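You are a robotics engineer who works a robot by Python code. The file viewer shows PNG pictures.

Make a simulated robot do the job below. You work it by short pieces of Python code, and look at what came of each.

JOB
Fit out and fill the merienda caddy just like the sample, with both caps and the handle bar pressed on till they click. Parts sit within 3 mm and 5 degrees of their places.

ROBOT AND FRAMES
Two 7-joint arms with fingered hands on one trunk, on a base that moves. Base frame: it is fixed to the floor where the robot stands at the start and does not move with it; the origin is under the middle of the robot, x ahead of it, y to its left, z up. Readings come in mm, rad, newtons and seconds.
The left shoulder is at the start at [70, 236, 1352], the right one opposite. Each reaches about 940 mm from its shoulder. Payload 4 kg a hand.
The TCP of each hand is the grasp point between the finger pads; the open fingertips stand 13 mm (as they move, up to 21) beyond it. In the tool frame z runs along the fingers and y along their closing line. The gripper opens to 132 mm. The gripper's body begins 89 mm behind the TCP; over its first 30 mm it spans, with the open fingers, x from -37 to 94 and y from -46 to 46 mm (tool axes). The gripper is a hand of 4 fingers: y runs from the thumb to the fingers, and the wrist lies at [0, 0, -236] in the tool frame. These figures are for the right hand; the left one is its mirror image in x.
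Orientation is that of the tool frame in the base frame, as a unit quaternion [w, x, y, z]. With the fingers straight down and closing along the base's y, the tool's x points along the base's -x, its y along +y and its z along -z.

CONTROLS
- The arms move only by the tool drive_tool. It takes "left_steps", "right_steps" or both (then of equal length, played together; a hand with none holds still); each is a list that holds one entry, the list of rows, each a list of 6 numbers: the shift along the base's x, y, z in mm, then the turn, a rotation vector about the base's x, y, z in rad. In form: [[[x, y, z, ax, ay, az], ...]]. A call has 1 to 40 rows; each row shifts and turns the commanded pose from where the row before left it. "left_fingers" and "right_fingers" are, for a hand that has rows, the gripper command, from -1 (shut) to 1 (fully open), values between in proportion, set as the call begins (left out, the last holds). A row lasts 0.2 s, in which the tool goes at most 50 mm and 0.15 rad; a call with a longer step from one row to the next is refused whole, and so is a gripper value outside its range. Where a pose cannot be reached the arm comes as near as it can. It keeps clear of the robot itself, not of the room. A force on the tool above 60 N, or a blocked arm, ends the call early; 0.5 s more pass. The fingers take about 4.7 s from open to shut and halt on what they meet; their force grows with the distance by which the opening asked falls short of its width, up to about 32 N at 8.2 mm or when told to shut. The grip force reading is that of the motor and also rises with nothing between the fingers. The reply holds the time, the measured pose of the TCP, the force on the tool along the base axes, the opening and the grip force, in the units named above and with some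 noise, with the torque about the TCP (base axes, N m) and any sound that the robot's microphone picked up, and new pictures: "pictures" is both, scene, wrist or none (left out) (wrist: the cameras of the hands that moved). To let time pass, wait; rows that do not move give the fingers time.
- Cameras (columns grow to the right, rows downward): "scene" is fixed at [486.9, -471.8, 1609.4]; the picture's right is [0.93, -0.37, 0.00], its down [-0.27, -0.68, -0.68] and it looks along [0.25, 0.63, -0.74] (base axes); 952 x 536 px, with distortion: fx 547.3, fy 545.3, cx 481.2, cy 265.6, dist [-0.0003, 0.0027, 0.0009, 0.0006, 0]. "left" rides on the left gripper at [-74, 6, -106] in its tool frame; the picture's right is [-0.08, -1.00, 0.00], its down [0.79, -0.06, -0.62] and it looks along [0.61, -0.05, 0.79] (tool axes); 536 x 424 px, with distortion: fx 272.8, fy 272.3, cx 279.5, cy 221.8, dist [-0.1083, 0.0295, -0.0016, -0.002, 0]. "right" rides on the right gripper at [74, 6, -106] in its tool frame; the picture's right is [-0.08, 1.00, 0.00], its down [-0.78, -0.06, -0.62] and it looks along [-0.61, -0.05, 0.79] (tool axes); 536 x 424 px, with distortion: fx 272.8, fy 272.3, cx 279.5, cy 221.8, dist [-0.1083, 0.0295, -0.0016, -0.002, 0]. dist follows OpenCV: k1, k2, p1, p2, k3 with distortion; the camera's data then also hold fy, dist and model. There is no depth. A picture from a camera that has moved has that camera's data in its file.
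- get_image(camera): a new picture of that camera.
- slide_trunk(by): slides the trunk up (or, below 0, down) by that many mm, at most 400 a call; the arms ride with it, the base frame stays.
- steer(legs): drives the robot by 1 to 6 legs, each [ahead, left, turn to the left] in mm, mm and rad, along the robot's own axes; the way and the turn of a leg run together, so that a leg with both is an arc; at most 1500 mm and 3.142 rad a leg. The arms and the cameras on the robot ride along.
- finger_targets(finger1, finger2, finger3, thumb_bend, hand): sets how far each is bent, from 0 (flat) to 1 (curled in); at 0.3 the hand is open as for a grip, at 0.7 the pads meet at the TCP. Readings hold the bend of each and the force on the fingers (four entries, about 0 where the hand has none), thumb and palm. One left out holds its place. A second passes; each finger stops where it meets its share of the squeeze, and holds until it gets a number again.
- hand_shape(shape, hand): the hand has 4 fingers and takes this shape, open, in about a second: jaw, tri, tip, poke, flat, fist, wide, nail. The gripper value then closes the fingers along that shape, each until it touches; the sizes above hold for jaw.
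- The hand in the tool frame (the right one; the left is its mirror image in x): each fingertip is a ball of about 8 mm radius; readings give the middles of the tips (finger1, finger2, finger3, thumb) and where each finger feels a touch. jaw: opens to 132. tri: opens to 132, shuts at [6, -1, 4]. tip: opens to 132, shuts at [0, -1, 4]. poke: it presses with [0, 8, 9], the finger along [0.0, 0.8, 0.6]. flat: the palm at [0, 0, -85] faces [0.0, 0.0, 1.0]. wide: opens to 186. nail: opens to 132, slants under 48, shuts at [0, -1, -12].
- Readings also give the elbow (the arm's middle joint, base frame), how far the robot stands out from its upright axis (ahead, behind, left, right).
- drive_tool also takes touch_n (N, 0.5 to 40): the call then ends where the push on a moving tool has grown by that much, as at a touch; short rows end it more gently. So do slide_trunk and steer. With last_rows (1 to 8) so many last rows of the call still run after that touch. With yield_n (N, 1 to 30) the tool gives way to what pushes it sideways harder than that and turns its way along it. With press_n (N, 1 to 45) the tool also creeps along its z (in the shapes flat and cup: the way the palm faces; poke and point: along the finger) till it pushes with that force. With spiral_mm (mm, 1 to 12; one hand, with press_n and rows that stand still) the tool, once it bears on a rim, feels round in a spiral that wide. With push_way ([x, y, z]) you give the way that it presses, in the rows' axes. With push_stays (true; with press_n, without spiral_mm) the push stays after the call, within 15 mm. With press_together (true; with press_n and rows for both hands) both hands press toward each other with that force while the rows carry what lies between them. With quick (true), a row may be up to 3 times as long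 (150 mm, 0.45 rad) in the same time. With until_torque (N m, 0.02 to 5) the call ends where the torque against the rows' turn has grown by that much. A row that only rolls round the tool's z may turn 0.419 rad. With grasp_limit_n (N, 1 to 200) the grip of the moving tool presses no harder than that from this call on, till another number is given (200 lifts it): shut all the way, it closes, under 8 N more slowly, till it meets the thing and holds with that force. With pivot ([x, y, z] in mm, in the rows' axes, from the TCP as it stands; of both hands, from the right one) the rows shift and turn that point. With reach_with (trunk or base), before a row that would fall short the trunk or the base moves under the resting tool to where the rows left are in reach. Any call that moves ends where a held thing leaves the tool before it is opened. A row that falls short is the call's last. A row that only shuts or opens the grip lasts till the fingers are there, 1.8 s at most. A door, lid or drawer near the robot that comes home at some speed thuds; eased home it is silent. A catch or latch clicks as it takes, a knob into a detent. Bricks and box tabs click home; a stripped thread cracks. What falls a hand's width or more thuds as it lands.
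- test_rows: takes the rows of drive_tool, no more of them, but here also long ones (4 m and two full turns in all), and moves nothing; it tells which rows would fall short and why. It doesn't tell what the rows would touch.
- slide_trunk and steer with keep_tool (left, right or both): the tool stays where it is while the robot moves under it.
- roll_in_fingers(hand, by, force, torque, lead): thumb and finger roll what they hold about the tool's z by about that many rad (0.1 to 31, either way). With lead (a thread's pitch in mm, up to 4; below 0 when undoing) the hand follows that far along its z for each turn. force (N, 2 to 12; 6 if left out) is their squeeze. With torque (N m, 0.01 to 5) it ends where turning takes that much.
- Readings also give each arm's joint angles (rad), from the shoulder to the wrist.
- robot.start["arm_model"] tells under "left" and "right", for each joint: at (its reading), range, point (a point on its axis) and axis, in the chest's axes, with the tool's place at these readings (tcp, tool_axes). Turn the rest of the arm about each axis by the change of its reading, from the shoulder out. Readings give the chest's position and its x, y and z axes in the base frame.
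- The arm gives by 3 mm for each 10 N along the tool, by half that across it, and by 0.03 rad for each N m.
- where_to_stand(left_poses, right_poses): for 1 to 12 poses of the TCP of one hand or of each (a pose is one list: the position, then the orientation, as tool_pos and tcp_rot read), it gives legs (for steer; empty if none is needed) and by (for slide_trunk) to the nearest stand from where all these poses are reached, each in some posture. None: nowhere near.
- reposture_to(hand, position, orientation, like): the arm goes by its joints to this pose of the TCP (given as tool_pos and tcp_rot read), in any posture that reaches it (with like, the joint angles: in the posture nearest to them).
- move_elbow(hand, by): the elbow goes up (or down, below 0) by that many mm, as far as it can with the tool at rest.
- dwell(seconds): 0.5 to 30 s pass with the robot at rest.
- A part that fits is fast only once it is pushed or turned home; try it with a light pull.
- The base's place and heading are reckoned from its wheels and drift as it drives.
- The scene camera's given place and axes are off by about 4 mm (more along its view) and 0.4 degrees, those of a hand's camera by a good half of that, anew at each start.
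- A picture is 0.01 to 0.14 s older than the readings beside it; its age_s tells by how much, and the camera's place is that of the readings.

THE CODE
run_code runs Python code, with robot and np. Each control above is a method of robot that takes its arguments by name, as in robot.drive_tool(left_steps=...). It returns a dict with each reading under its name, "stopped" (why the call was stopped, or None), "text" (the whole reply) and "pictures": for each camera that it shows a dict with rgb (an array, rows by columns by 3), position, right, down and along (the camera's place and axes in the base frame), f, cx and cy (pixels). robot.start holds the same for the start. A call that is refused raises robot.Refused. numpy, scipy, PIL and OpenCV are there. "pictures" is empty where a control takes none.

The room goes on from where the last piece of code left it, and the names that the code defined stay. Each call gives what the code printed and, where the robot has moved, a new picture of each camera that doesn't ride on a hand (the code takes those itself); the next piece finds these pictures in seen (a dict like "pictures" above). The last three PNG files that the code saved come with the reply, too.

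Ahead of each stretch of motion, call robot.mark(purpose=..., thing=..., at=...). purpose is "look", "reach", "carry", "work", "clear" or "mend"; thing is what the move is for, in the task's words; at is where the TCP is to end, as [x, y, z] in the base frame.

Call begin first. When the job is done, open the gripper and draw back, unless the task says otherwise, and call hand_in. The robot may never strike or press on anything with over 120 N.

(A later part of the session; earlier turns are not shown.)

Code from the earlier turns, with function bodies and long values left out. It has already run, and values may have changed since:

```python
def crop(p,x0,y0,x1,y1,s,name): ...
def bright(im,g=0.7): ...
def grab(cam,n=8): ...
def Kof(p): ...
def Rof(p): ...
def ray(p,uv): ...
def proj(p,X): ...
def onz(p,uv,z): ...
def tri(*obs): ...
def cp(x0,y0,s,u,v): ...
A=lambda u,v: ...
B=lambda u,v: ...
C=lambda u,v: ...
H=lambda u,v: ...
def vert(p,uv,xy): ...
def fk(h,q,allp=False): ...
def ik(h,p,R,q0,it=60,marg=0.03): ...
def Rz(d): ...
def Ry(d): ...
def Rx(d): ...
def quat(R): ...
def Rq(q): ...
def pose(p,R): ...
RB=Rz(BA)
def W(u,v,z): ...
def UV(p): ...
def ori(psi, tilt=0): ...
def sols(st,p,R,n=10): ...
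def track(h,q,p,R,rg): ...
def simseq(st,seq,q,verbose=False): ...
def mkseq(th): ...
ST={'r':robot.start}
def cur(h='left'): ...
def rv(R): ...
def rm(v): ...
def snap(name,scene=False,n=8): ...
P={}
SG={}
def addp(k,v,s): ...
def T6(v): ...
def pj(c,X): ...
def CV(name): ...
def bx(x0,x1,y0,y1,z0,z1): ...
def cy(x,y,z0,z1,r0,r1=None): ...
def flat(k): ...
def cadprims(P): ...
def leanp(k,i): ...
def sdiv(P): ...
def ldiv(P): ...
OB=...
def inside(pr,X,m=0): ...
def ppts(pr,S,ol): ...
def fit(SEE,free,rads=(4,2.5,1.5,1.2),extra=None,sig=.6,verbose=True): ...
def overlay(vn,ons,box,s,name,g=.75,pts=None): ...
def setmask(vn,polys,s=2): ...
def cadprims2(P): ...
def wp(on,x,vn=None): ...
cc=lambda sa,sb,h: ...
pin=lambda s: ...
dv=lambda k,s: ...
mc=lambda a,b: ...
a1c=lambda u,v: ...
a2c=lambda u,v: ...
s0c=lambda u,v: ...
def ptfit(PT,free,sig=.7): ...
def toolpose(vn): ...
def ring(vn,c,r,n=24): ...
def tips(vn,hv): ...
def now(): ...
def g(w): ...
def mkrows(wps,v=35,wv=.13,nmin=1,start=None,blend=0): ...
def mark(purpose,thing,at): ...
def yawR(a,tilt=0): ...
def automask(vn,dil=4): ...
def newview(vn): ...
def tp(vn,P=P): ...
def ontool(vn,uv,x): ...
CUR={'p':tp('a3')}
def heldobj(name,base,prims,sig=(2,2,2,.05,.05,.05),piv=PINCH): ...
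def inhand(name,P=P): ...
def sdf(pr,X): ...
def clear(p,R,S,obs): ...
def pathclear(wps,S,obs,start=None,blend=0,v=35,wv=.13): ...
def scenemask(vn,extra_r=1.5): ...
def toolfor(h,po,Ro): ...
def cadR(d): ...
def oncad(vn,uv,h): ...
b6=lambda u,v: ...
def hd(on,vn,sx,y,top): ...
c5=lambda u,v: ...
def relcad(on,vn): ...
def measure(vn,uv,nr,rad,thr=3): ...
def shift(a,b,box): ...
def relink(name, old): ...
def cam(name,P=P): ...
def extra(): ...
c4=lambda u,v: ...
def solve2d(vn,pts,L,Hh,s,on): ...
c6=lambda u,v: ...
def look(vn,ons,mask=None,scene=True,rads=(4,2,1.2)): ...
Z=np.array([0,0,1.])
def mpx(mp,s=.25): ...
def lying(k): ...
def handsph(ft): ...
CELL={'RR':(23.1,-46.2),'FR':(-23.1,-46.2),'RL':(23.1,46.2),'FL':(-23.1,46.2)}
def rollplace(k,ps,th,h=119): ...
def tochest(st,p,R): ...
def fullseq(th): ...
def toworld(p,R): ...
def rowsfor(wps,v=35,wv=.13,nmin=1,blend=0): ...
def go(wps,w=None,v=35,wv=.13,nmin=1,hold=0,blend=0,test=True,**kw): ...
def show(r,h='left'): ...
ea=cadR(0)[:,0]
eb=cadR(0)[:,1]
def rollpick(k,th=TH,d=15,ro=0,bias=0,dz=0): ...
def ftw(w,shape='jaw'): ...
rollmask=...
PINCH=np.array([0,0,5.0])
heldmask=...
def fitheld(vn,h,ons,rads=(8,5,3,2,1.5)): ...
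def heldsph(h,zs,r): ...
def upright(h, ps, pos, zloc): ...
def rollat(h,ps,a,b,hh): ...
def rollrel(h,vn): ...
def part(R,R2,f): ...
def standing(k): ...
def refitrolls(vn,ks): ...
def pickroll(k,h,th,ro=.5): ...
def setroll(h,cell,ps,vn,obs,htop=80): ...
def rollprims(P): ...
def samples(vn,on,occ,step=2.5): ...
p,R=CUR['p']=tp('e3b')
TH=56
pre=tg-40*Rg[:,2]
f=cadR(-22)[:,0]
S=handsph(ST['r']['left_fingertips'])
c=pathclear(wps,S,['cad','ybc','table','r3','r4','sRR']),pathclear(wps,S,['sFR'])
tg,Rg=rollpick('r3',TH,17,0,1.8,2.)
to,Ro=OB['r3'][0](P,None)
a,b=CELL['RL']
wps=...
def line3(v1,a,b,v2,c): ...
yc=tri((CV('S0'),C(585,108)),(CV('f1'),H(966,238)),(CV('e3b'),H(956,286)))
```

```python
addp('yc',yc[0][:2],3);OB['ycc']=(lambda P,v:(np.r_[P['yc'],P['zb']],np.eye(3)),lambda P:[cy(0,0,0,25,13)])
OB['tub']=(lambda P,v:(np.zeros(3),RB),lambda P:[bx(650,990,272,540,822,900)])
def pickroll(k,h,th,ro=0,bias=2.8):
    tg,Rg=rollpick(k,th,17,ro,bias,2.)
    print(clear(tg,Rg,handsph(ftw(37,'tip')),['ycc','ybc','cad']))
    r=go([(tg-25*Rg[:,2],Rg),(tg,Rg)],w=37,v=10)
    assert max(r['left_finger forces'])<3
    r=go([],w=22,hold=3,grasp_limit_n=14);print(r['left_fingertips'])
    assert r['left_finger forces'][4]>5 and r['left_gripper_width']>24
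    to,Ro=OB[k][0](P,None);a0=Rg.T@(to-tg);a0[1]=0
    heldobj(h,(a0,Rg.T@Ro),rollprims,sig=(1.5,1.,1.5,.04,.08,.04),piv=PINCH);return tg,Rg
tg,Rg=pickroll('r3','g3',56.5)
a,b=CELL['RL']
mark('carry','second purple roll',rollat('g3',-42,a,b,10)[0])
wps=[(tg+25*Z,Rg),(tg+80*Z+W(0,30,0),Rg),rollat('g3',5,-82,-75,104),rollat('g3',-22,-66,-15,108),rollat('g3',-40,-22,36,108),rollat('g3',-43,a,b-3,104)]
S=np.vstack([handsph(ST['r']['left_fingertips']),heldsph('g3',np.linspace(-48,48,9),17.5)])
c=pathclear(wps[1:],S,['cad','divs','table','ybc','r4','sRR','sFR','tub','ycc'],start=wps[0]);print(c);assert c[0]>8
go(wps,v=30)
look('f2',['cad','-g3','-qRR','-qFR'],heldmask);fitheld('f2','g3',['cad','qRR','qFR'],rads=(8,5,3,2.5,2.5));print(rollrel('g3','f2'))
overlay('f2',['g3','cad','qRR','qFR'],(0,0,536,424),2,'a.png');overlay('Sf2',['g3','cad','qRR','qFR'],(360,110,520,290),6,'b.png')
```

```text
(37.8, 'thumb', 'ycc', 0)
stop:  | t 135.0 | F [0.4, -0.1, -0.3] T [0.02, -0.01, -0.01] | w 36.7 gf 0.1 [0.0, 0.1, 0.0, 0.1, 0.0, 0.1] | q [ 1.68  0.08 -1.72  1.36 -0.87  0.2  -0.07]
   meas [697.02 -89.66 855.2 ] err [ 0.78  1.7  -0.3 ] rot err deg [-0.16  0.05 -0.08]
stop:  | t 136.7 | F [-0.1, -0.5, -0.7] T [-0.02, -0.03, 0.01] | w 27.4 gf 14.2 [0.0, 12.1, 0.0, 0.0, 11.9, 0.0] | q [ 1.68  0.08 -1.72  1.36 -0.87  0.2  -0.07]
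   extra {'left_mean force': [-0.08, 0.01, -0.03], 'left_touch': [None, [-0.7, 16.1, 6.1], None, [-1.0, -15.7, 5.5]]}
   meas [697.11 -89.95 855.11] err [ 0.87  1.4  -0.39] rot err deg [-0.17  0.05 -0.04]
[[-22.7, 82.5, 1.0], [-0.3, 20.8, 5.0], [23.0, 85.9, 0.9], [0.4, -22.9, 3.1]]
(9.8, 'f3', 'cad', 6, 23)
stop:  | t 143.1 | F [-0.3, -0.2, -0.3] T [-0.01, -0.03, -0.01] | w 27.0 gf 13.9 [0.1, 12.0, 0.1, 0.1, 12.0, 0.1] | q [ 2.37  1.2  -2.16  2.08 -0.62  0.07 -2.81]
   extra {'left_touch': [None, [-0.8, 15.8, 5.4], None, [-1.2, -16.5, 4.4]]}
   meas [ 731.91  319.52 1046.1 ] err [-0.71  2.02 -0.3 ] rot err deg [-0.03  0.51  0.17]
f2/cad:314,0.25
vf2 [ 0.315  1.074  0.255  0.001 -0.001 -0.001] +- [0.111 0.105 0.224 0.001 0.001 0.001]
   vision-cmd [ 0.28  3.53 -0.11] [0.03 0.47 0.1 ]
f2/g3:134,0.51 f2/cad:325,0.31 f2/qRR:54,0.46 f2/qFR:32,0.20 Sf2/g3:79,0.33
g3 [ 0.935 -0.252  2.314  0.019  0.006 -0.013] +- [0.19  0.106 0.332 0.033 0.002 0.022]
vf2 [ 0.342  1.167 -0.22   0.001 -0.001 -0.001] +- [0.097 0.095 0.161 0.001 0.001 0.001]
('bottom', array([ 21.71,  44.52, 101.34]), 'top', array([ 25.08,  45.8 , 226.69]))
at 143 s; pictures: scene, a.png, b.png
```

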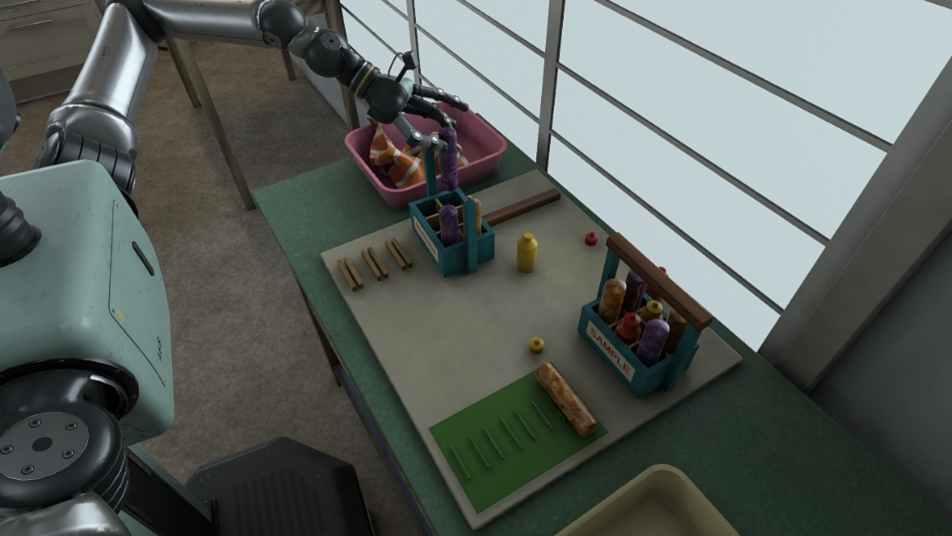

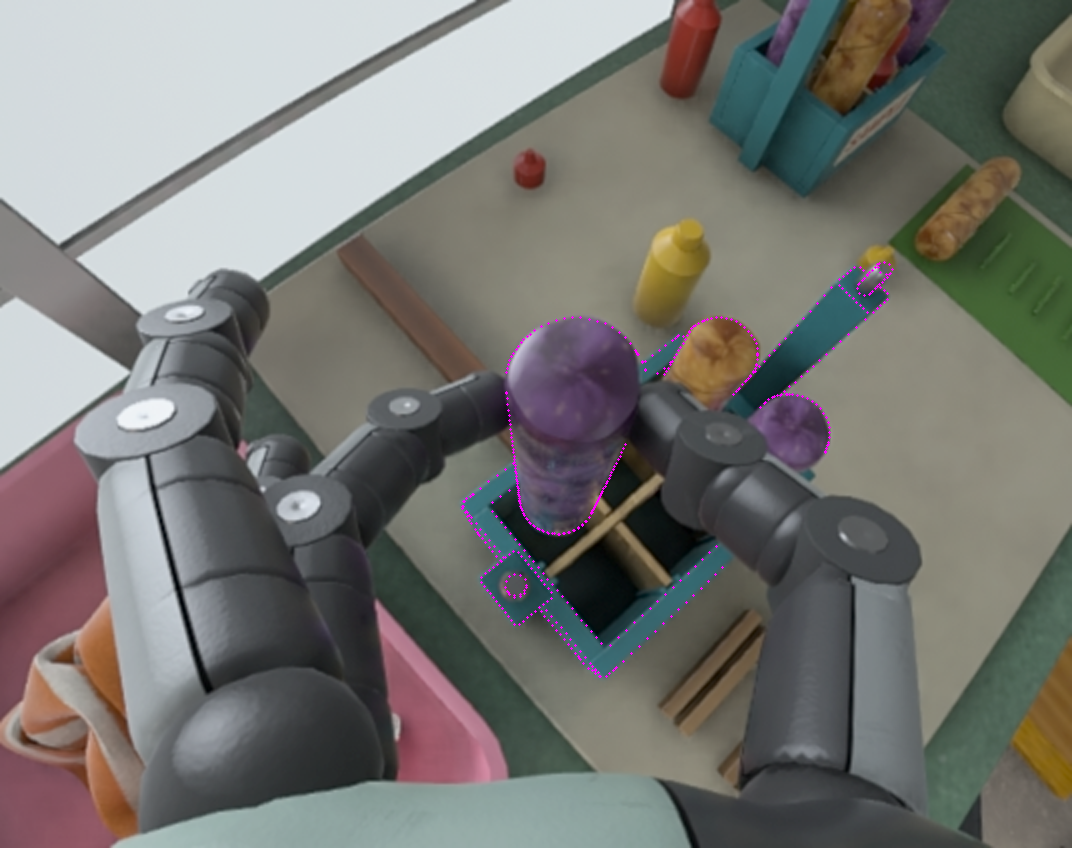

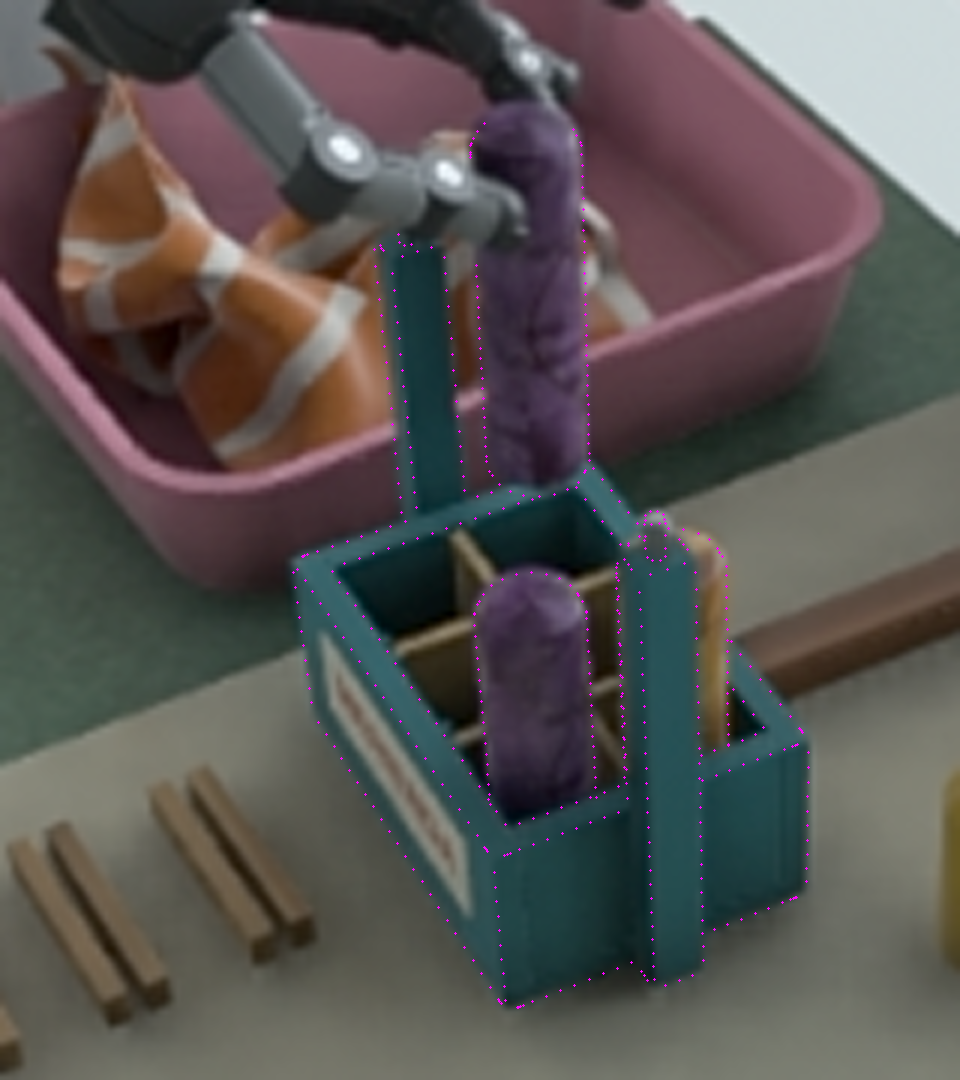

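```python
def setroll(h,cell,ps,vn,obs,htop=80):
    a,b=CELL[cell];Sh=handsph(ST['r']['left_fingertips'])
    wps=[rollat(h,ps,a,b,htop),rollat(h,ps,a,b,76),rollat(h,ps,a,b,6)]
    So=handsph(np.array([[-23,102,-11],[0,29,5],[23,102,-11],[0,-31,4]],float))
    c1=pathclear(wps,Sh,['cad','divs','tub']+obs);c2=pathclear([wps[0]],So,['cad','tub']+obs,start=wps[2]);print(c1,c2);assert min(c1[0],c2[0])>4
    tx=robot.test_rows(left_steps=[rowsfor(wps)])['text'];assert tx.startswith('every'),tx
    go(wps[:2],v=15)
    look(vn+'a',['cad','-'+h]+['-'+o for o in obs],heldmask);fitheld(vn+'a',h,['cad']+obs,rads=(3,2.5,2.5));print(rollrel(h,vn+'a'))
    r=go([rollat(h,ps,a,b,70),rollat(h,ps,a,b,19)],v=5,touch_n=4)
    look(vn,['cad','-'+h]+['-'+o for o in obs],heldmask);print(rollrel(h,vn))
    assert not r['stopped']
    r=go([rollat(h,ps,a,b,14),rollat(h,ps,a,b,5)],v=2,touch_n=2)
    look(vn+'b',['cad','-'+h]+['-'+o for o in obs],heldmask);print(rollrel(h,vn+'b'))
    overlay(vn+'b',[h,'cad']+obs,(0,0,536,424),2,'a.png');overlay('S'+vn+'b',[h,'cad']+obs,(360,110,520,290),6,'b.png')
setroll('g3','RL',-42,'f3',['qRR','qFR'],htop=90)
```

```text
(9.1, 'f2', 'cad', 4, 1) (12.0, 'f2', 'cad', 4, 0)
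stop:  | t 144.6 | F [0.4, -0.9, -0.9] T [0.04, 0.01, 0.0] | w 27.0 gf 13.7 [0.1, 11.9, 0.0, 0.0, 12.0, 0.0] | q [ 2.32  1.23 -2.18  2.12 -0.57 -0.01 -2.86]
   extra {'left_touch': [None, [-1.1, 15.9, 5.2], None, [-1.0, -16.1, 4.5]]}
   meas [ 730.69  320.04 1020.89] err [-0.47 -1.34  0.47] rot err deg [ 0.1  -0.23 -0.27]
f3a/cad:361,0.21
vf3a [-2.023  1.315  0.978 -0.    -0.    -0.001] +- [0.066 0.066 0.161 0.001 0.001 0.001]
   vision-cmd [-1.03 -0.38  0.86] [ 0.09 -0.25 -0.36]
f3a/g3:128,0.51 f3a/cad:373,0.30 f3a/qRR:75,0.52 f3a/qFR:57,0.31 Sf3a/g3:77,0.45
g3 [ 0.598 -0.459  1.74   0.012  0.002 -0.014] +- [0.2   0.106 0.367 0.033 0.002 0.022]
vf3a [-1.994  1.359  0.815  0.    -0.001 -0.001] +- [0.06  0.061 0.135 0.001 0.001 0.   ]
('bottom', array([22.8 , 46.1 , 77.32]), 'top', array([ 21.53,  45.98, 202.72]))
stop:  | t 147.4 | F [0.7, -1.0, 0.0] T [-0.01, -0.04, -0.01] | w 27.0 gf 14.0 [0.1, 11.9, 0.0, 0.0, 12.0, 0.1] | q [ 2.18  1.23 -2.21  2.12 -0.45 -0.09 -2.94]
   extra {'left_touch': [None, [-1.4, 15.7, 6.4], None, [-0.9, -17.1, 4.6]]}
   meas [732.19 320.47 961.63] err [ 0.65 -0.9  -1.22] rot err deg [-0.2   0.25  0.17]
f3/cad:367,0.21
vf3 [-0.825  1.042 -0.251  0.001 -0.    -0.001] +- [0.035 0.031 0.133 0.001 0.001 0.   ]
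   vision-cmd [ 0.07 -0.69 -1.81] [-0.15  0.25  0.12]
('bottom', array([22.58, 45.28, 17.17]), 'top', array([ 23.16,  45.55, 142.57]))
stop: stopped in row 7 (left hand): the force on the tool changed by as much as was asked; the commanded pose now lies on the row's line, as far along as the tool got | t 149.5 | F [0.3, -0.9, 0.6] T [-0.01, 0.01, -0.04] | w 27.0 gf 13.9 [0.0, 12.1, 0.0, 0.0, 12.3, 0.1] | q [ 2.16  1.24 -2.22  2.12 -0.44 -0.11 -2.96]
   extra {'left_touch': [None, [-1.0, 16.9, 6.1], None, [-1.2, -15.7, 5.2]]}
   meas [731.08 321.41 953.45] err [-0.46  0.04  4.59] rot err deg [0.29 0.1  0.09]
f3b/cad:288,0.22
vf3b [-1.22   0.229 -0.503 -0.     0.001 -0.001] +- [0.086 0.034 0.159 0.001 0.001 0.001]
   vision-cmd [ 0.31  0.14 -0.73] [-0.    0.08 -0.06]
('bottom', array([22.68, 47.01,  8.83]), 'top', array([ 23.01,  46.33, 134.22]))
at 149 s; pictures: scene, a.png, b.png
```

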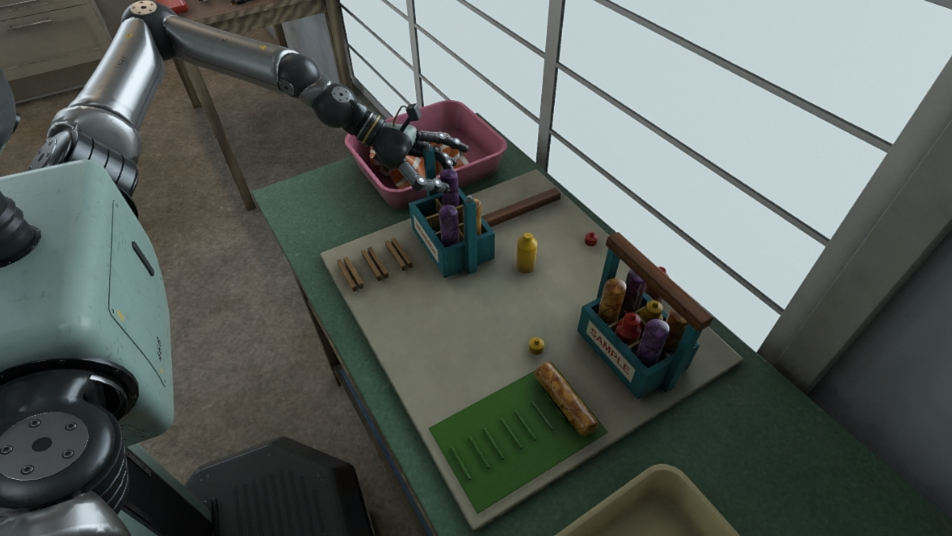

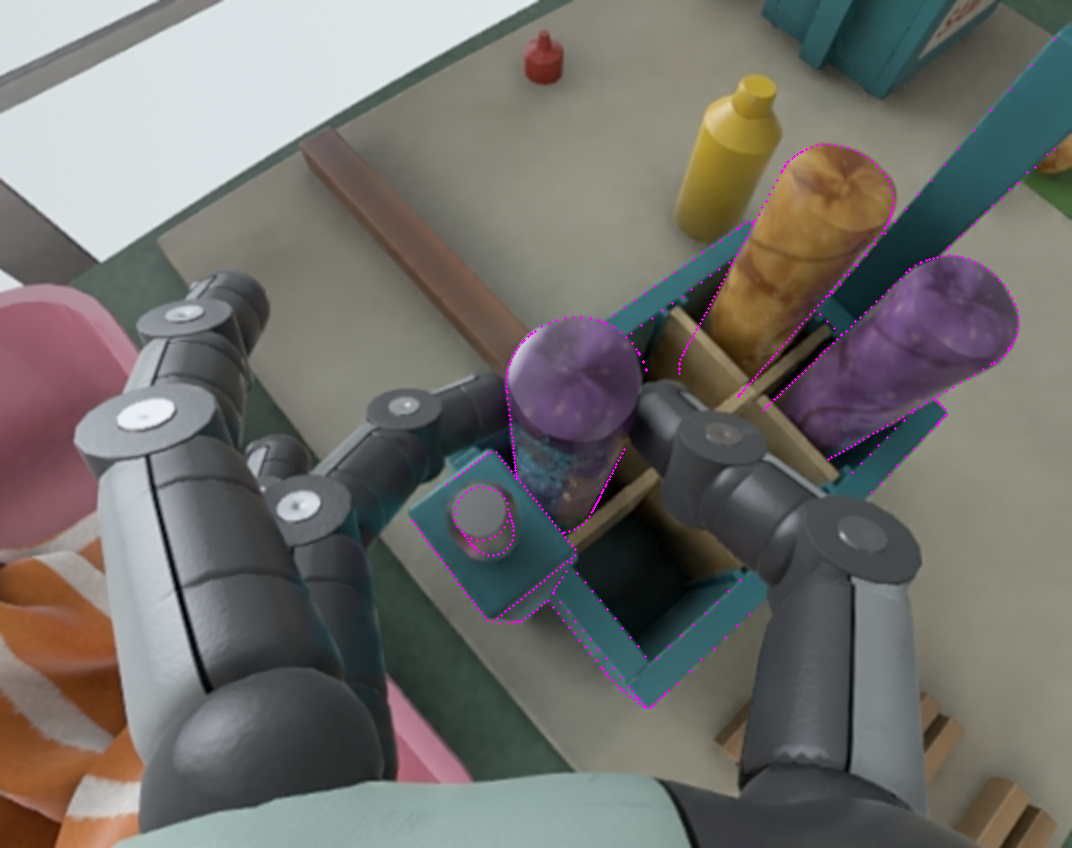

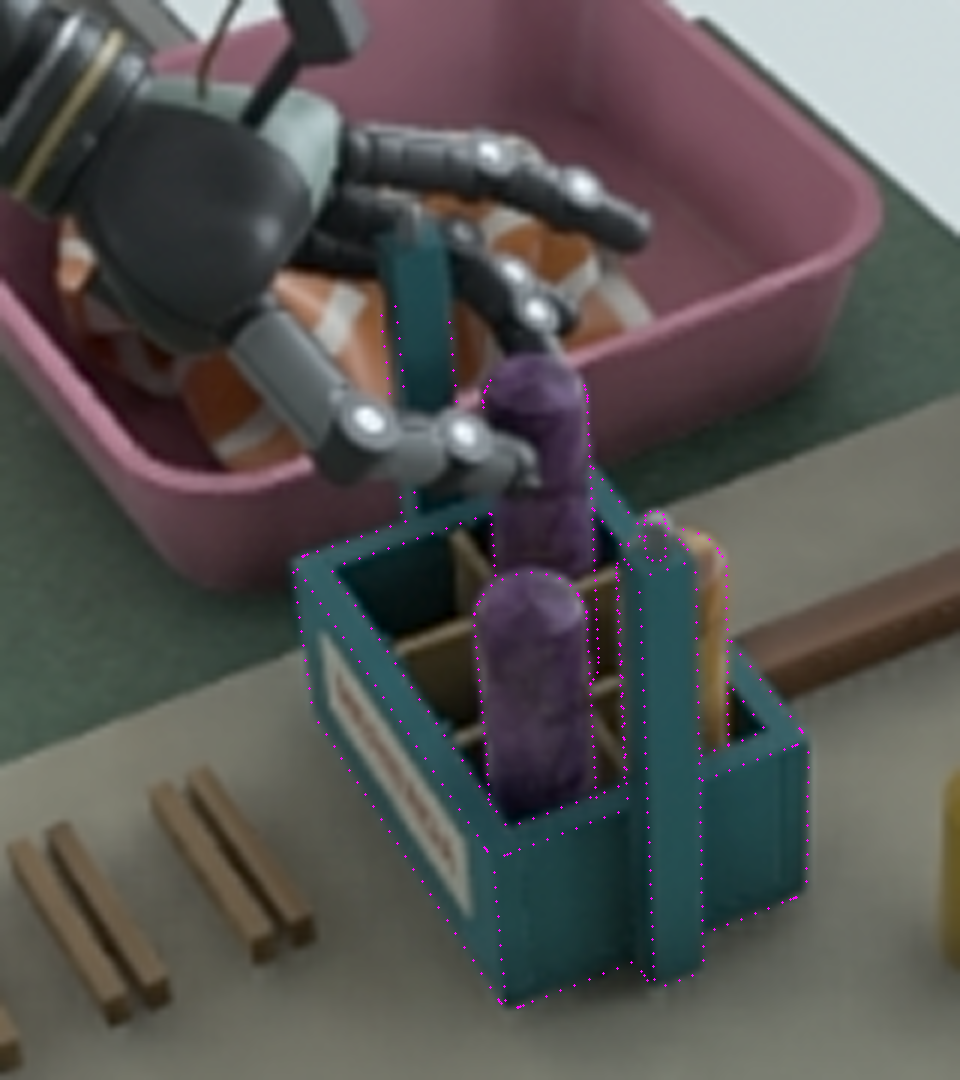

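```python
p,R=CUR['p'];TH=56
tg,Rg=rollpick('r4',TH,17,0,1.,2.);pre=tg-40*Rg[:,2]
S=handsph(np.array([[-23,102,-11],[0,29,5],[23,102,-11],[0,-31,4]],float))
wps=[(p+102*Z,R),(p+105*Z-45*ea-50*eb,part(R,Rg,.15)),(p+95*Z-85*ea-190*eb,part(R,Rg,.45)),(pre-45*Rg[:,2],Rg),(pre,Rg)]
c=pathclear(wps,S,['cad','ybc','ycc','table','r4','sRR','sFR']),pathclear(wps,S,['sRL']);print(c);assert c[0][0]>7 and c[1][0]>2.5
tx=robot.test_rows(left_steps=[rowsfor(wps)])['text'];assert tx.startswith('every'),tx
mark('clear','second purple roll',p+100*Z)
go([],w=42,hold=2)
addp('qRL',[23.1,46.2,0,0],[3,3,.01,.01]);OB['qRL']=(standing('qRL'),rollprims)
mark('reach','second golden roll',tg)
go(wps)
look('g1v',['r4','mat'],rollmask,rads=(5,3,2));refitrolls('g1v',['r4'])
overlay('g1v',['r4','mat'],(0,0,536,424),2,'a.png')
fit({v:['qRR','qFR','-cad','-divs','-g3'] for v in ['f2','f3a','f3','f3b','Sf3b']}|{v:['qRR','-cad','-g2'] for v in ['e3','e3b']},['qRR','qFR'],rads=(3,2))
```

```text
((3.5, 'f3', 'cad', 6, 6), (4.8, 'thumb', 'sRL', 0, 0))
Traceback (most recent call last):
  File "code77", line 6, in <module>
    c=pathclear(wps,S,['cad','ybc','ycc','table','r4','sRR','sFR']),pathclear(wps,S,['sRL']);print(c);assert c[0][0]>7 and c[1][0]>2.5
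                                                                                                             ^^^^^^^^^^^^^^^^^^^^^^^^^
AssertionError
at 149 s; pictures: none, as the robot has not moved
```

```python
wps=[(p+110*Z,R),(p+122*Z-45*ea-50*eb,part(R,Rg,.12)),(p+110*Z-85*ea-190*eb,part(R,Rg,.42)),(pre-45*Rg[:,2],Rg),(pre,Rg)]
c=pathclear(wps,S,['cad','ybc','ycc','table','r4','sRR','sFR']),pathclear(wps,S,['sRL']);print(c);assert c[0][0]>7 and c[1][0]>2.5
tx=robot.test_rows(left_steps=[rowsfor(wps)])['text'];assert tx.startswith('every'),tx
mark('clear','second purple roll',p+100*Z)
go([],w=42,hold=2)
addp('qRL',[23.1,46.2,0,0],[3,3,.01,.01]);OB['qRL']=(standing('qRL'),rollprims)
mark('reach','second golden roll',tg)
go(wps)
look('g1v',['r4','mat'],rollmask,rads=(5,3,2));refitrolls('g1v',['r4'])
overlay('g1v',['r4','mat'],(0,0,536,424),2,'a.png')
fit({v:['qRR','qFR','-cad','-divs','-g3'] for v in ['f2','f3a','f3','f3b','Sf3b']}|{v:['qRR','-cad','-g2'] for v in ['e3','e3b']},['qRR','qFR'],rads=(3,2))
```

```text
((12.3, 'f2', 'cad', 4, 0), (4.8, 'thumb', 'sRL', 0, 0))
stop:  | t 151.2 | F [-0.5, 0.1, -0.1] T [-0.01, 0.04, 0.02] | w 42.2 gf 0.0 [0.1, 0.0, 0.1, 0.1, 0.1, 0.0] | q [ 2.16  1.24 -2.22  2.12 -0.44 -0.11 -2.96]
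   extra {'left_mean force': [-0.02, -0.11, 0.36]}
   meas [731.18 321.31 953.35] err [-0.21 -0.24  0.63] rot err deg [ 0.01 -0.09  0.05]
stop:  | t 156.8 | F [0.2, 0.5, -0.5] T [0.0, 0.01, 0.0] | w 42.2 gf 0.0 [0.0, 0.1, 0.0, 0.1, 0.0, 0.1] | q [ 1.73  0.07 -1.72  1.18 -0.91  0.34 -0.16]
   meas [748.32 -62.67 890.91] err [-1.01 -2.67  2.28] rot err deg [ 0.43 -0.14  0.07]
g1v/r4:161,0.28 g1v/mat:16,1.36
vg1v [ 1.649 -1.278 -0.222 -0.    -0.     0.001] +- [0.128 0.314 0.261 0.002 0.002 0.001]
   vision-cmd [ 0.9  -4.13  1.79] [ 0.41 -0.14  0.13]
g1v/r4:161,0.26 Sg1v/r4:114,0.25
r4 [ 761.492 -129.742    0.16 ] +- [0.147 0.356 0.002]
vg1v [ 1.559 -1.083 -0.131 -0.    -0.     0.001] +- [0.22  0.467 0.274 0.002 0.002 0.002]
f2/qRR:53,0.27 f2/qFR:31,0.33 f3a/qRR:74,0.37 f3a/qFR:55,0.28 f3/qRR:107,0.33 f3/qFR:99,0.23 f3b/qRR:107,0.36 f3b/qFR:105,0.30 Sf3b/qRR:48,0.25 Sf3b/qFR:53,0.27 e3/qRR:74,0.64 e3b/qRR:82,0.45
qRR [ 20.577 -47.109   0.012   0.018] +- [0.149 0.254 0.002 0.002]
qFR [-22.76  -45.179   0.009  -0.005] +- [0.134 0.685 0.006 0.001]
at 157 s; pictures: scene, a.png
```

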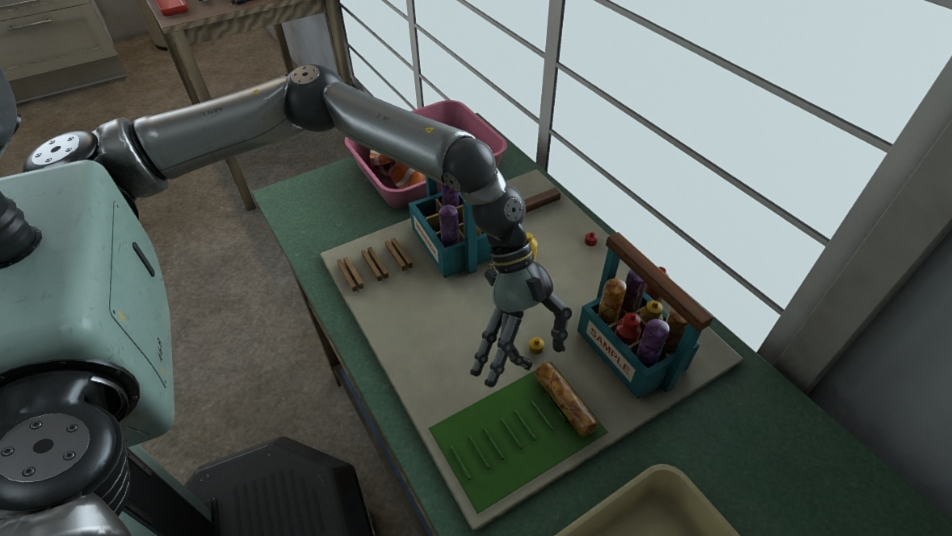

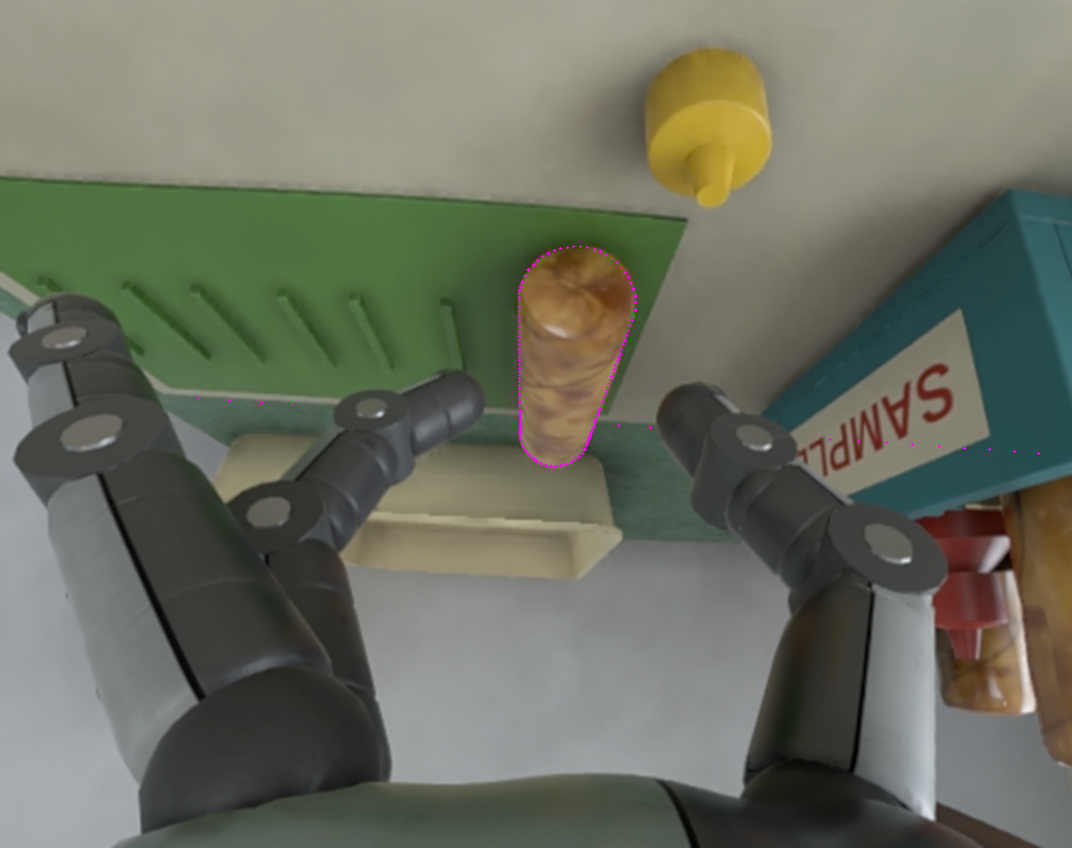

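```python
tg,Rg=pickroll('r4','g4',56.5,bias=1.)
a,b=CELL['FL']
mark('carry','second golden roll',rollat('g4',17,a,b,10)[0])
wps=[(tg+25*Z,Rg),(tg+85*Z+W(-25,30,0),Rg),rollat('g4',30,-85,-85,96),rollat('g4',20,-68,10,96),rollat('g4',17,-40,b-2,90),rollat('g4',17,a-4,b,84)]
S=np.vstack([handsph(ST['r']['left_fingertips']),heldsph('g4',np.linspace(-48,48,9),17.5)])
c=pathclear(wps[1:],S,['cad','divs','table','ybc','sRL','sRR','sFR','tub','ycc'],start=wps[0]);print(c);assert c[0]>7
go(wps,v=30)
OBS=['qRR','qFR','qRL']
look('g2v',['cad','-g4']+['-'+o for o in OBS],heldmask);fitheld('g2v','g4',['cad']+OBS,rads=(8,5,3,2.5,2.5));print(rollrel('g4','g2v'))
overlay('g2v',['g4','cad']+OBS,(0,0,536,424),2,'a.png');overlay('Sg2v',['g4','cad']+OBS,(360,110,520,290),6,'b.png')
```

```text
(28.3, 'thumb', 'ycc', 0)
stop:  | t 158.1 | F [-0.6, -0.5, -0.2] T [0.0, -0.02, 0.03] | w 38.0 gf 0.1 [0.0, 0.0, 0.1, 0.0, 0.1, 0.0] | q [ 1.68  0.01 -1.78  1.1  -0.85  0.35 -0.18]
   meas [751.34 -81.21 854.16] err [-1.49  1.04 -1.34] rot err deg [-0.05 -0.   -0.41]
stop:  | t 160.5 | F [-0.6, 0.7, 1.3] T [0.03, 0.2, 0.04] | w 29.6 gf 14.4 [1.8, 12.1, 0.1, 0.1, 12.1, 0.1] | q [ 1.69  0.   -1.78  1.09 -0.85  0.36 -0.18]
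   extra {'left_mean force': [-0.28, -0.15, 0.47], 'left_touch': [[-26.6, 84.8, 7.0], [-0.2, 16.3, 4.8], None, [-0.3, -16.1, 2.3]]}
   meas [752.07 -80.55 854.4 ] err [-0.76  1.71 -1.1 ] rot err deg [-0.09  0.47 -0.28]
[[-22.8, 80.3, 2.2], [0.0, 20.8, 4.4], [22.8, 81.9, 2.1], [-0.2, -22.6, 2.5]]
(15.4, 'held', 'cad', 0, 20)
stop:  | t 165.7 | F [-0.7, -0.3, -0.2] T [0.01, -0.01, 0.01] | w 29.5 gf 14.2 [0.0, 12.1, 0.1, 0.1, 12.2, 0.0] | q [ 2.63  0.24 -2.35  2.31 -1.22 -0.27 -0.93]
   extra {'left_touch': [None, [-0.2, 15.6, 5.1], None, [-0.3, -15.4, 1.8]]}
   meas [ 681.33  311.05 1026.06] err [-0.33  2.11 -0.34] rot err deg [0.37 0.3  0.32]
g2v/cad:321,0.33
vg2v [-0.469 -0.717  0.202 -0.001  0.003  0.001] +- [0.113 0.136 0.153 0.001 0.001 0.001]
   vision-cmd [-0.61  1.92 -0.34] [0.3  0.49 0.37]
g2v/g4:131,0.42 g2v/cad:341,0.43 g2v/qRR:47,0.33 g2v/qFR:43,0.76 g2v/qRL:35,1.35 Sg2v/g4:68,0.36
g4 [ 1.625  0.172 -0.336  0.018  0.003 -0.001] +- [0.193 0.11  0.37  0.033 0.002 0.022]
vg2v [-0.423 -0.865  0.312  0.001  0.003  0.001] +- [0.098 0.125 0.13  0.001 0.001 0.001]
('bottom', array([-29.43,  47.63,  82.57]), 'top', array([-28.55,  47.92, 207.97]))
at 166 s; pictures: scene, a.png, b.png
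```

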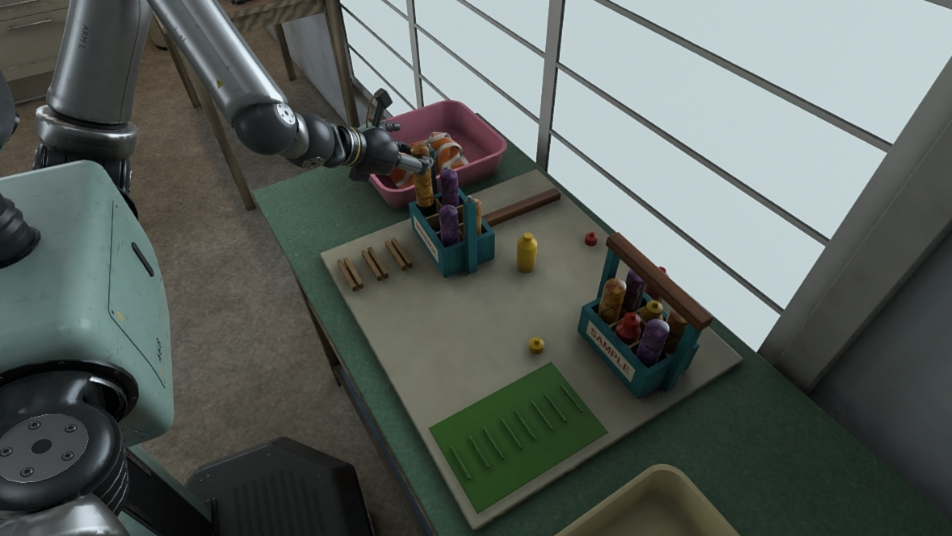

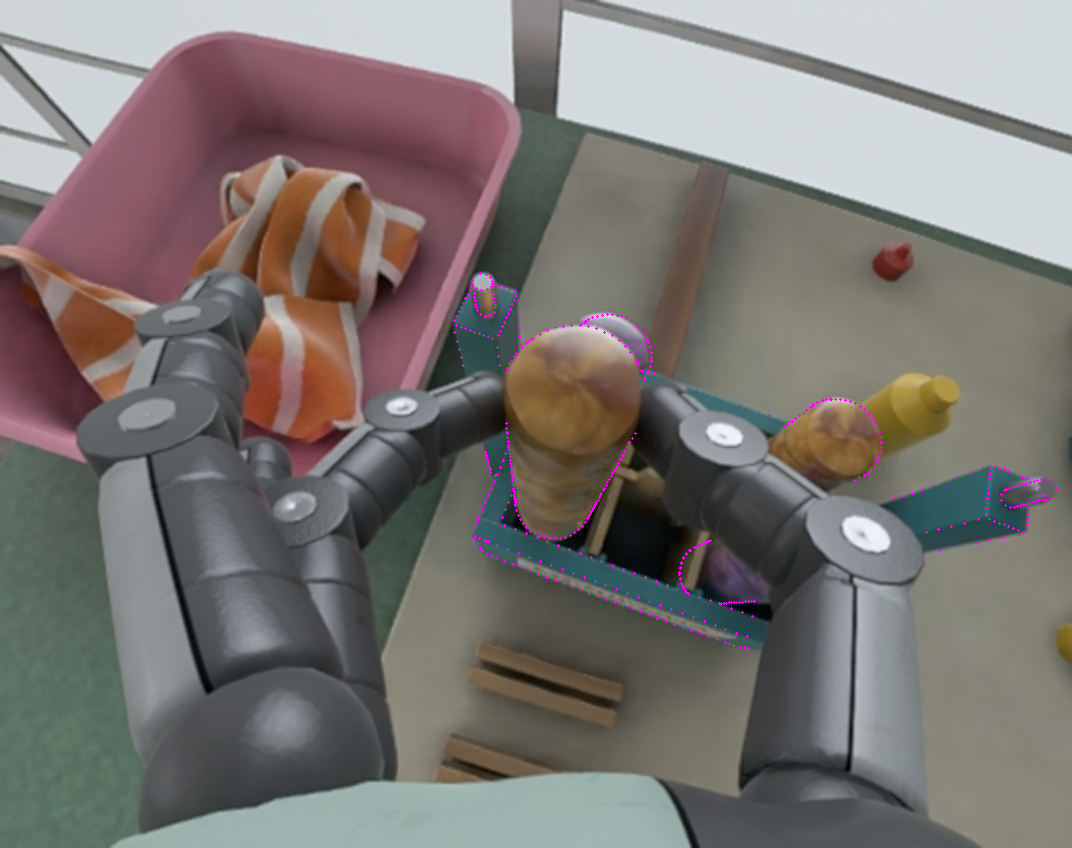

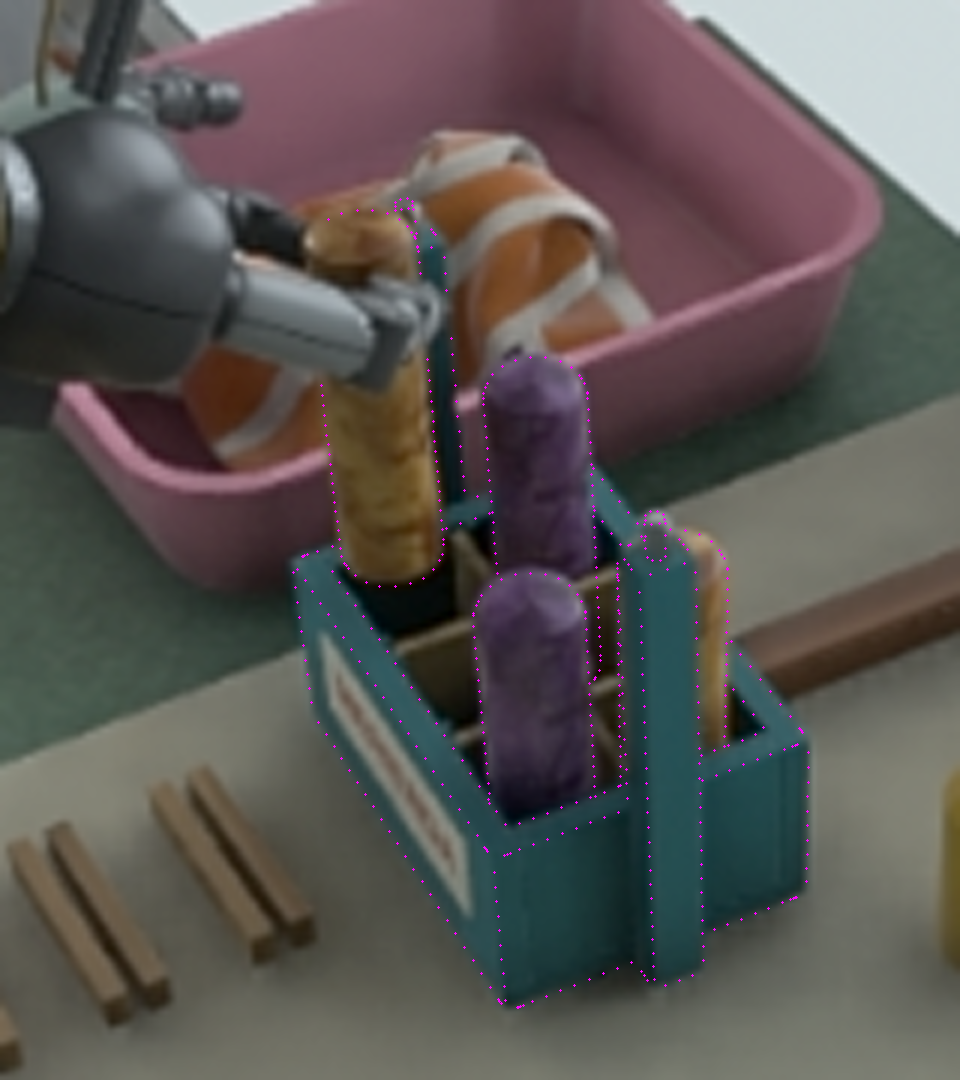

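```python
setroll('g4','FL',17,'g3v',OBS,htop=80)
```

```text
(16.6, 'f2', 'cad', 4, 0) (15.9, 'f2', 'cad', 4, 0)
stop:  | t 166.5 | F [0.5, 0.2, -0.5] T [-0.01, -0.02, 0.01] | w 29.5 gf 13.7 [0.0, 12.2, 0.0, 0.0, 12.2, 0.0] | q [ 2.6   0.24 -2.36  2.31 -1.21 -0.31 -0.93]
   extra {'left_touch': [None, [0.0, 16.1, 5.0], None, [-0.1, -15.7, 2.6]]}
   meas [ 685.8   310.25 1019.67] err [-0.98  0.58  0.11] rot err deg [-0.49 -0.28 -0.19]
g3va/cad:323,0.32
vg3va [-0.175 -1.001 -1.292  0.001  0.003  0.001] +- [0.104 0.128 0.141 0.001 0.001 0.001]
   vision-cmd [ 0.1   0.3  -0.77] [-0.46 -0.1  -0.12]
g3va/g4:127,0.34 g3va/cad:342,0.49 g3va/qRR:47,0.47 g3va/qFR:51,0.78 g3va/qRL:31,1.17 Sg3va/g4:67,0.21
g4 [ 0.673  0.052 -2.416  0.009 -0.001 -0.013] +- [0.196 0.113 0.369 0.033 0.002 0.022]
vg3va [ 0.123 -1.045 -1.423  0.003  0.004  0.001] +- [0.093 0.114 0.129 0.001 0.001 0.001]
('bottom', array([-23.18,  44.85,  77.04]), 'top', array([-23.9 ,  46.1 , 202.44]))
stop:  | t 169.8 | F [0.0, 0.0, -0.8] T [-0.01, 0.0, -0.03] | w 29.5 gf 14.1 [0.0, 12.1, 0.0, 0.0, 12.2, 0.0] | q [ 2.46  0.15 -2.42  2.3  -1.23 -0.43 -0.81]
   extra {'left_touch': [None, [0.0, 16.2, 5.1], None, [-0.4, -16.1, 2.3]]}
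   meas [687.81 311.75 960.91] err [-0.06  1.51  0.28] rot err deg [ 0.16 -0.2  -0.07]
g3v/cad:310,0.34
vg3v [-0.624 -0.447  0.32  -0.002  0.004 -0.002] +- [0.101 0.108 0.126 0.001 0.001 0.001]
   vision-cmd [-0.23  0.98 -0.15] [ 0.04  0.05 -0.17]
('bottom', array([-23.3 ,  47.26,  18.85]), 'top', array([-23.21,  47.17, 144.25]))
stop: stopped in row 7 (left hand): the force on the tool changed by as much as was asked; the commanded pose now lies on the row's line, as far along as the tool got | t 171.7 | F [0.1, -0.4, 1.4] T [0.01, -0.01, 0.02] | w 28.6 gf 14.3 [0.0, 12.3, 0.0, 0.1, 11.9, 0.0] | q [ 2.44  0.13 -2.43  2.3  -1.22 -0.45 -0.78]
   extra {'left_touch': [None, [0.1, 16.8, 4.6], None, [-0.1, -15.4, 2.7]]}
   meas [687.38 311.12 952.66] err [-0.49  0.88  6.04] rot err deg [ 0.22 -0.31 -0.05]
g3vb/cad:326,0.41
vg3vb [-0.98  -1.084 -0.689 -0.002  0.005 -0.002] +- [0.118 0.116 0.118 0.001 0.001 0.001]
   vision-cmd [-0.26 -1.2  -0.69] [-0.12  0.29 -0.14]
('bottom', array([-23.81,  46.15,  10.36]), 'top', array([-23.88,  45.92, 135.75]))
at 172 s; pictures: scene, a.png, b.png
```

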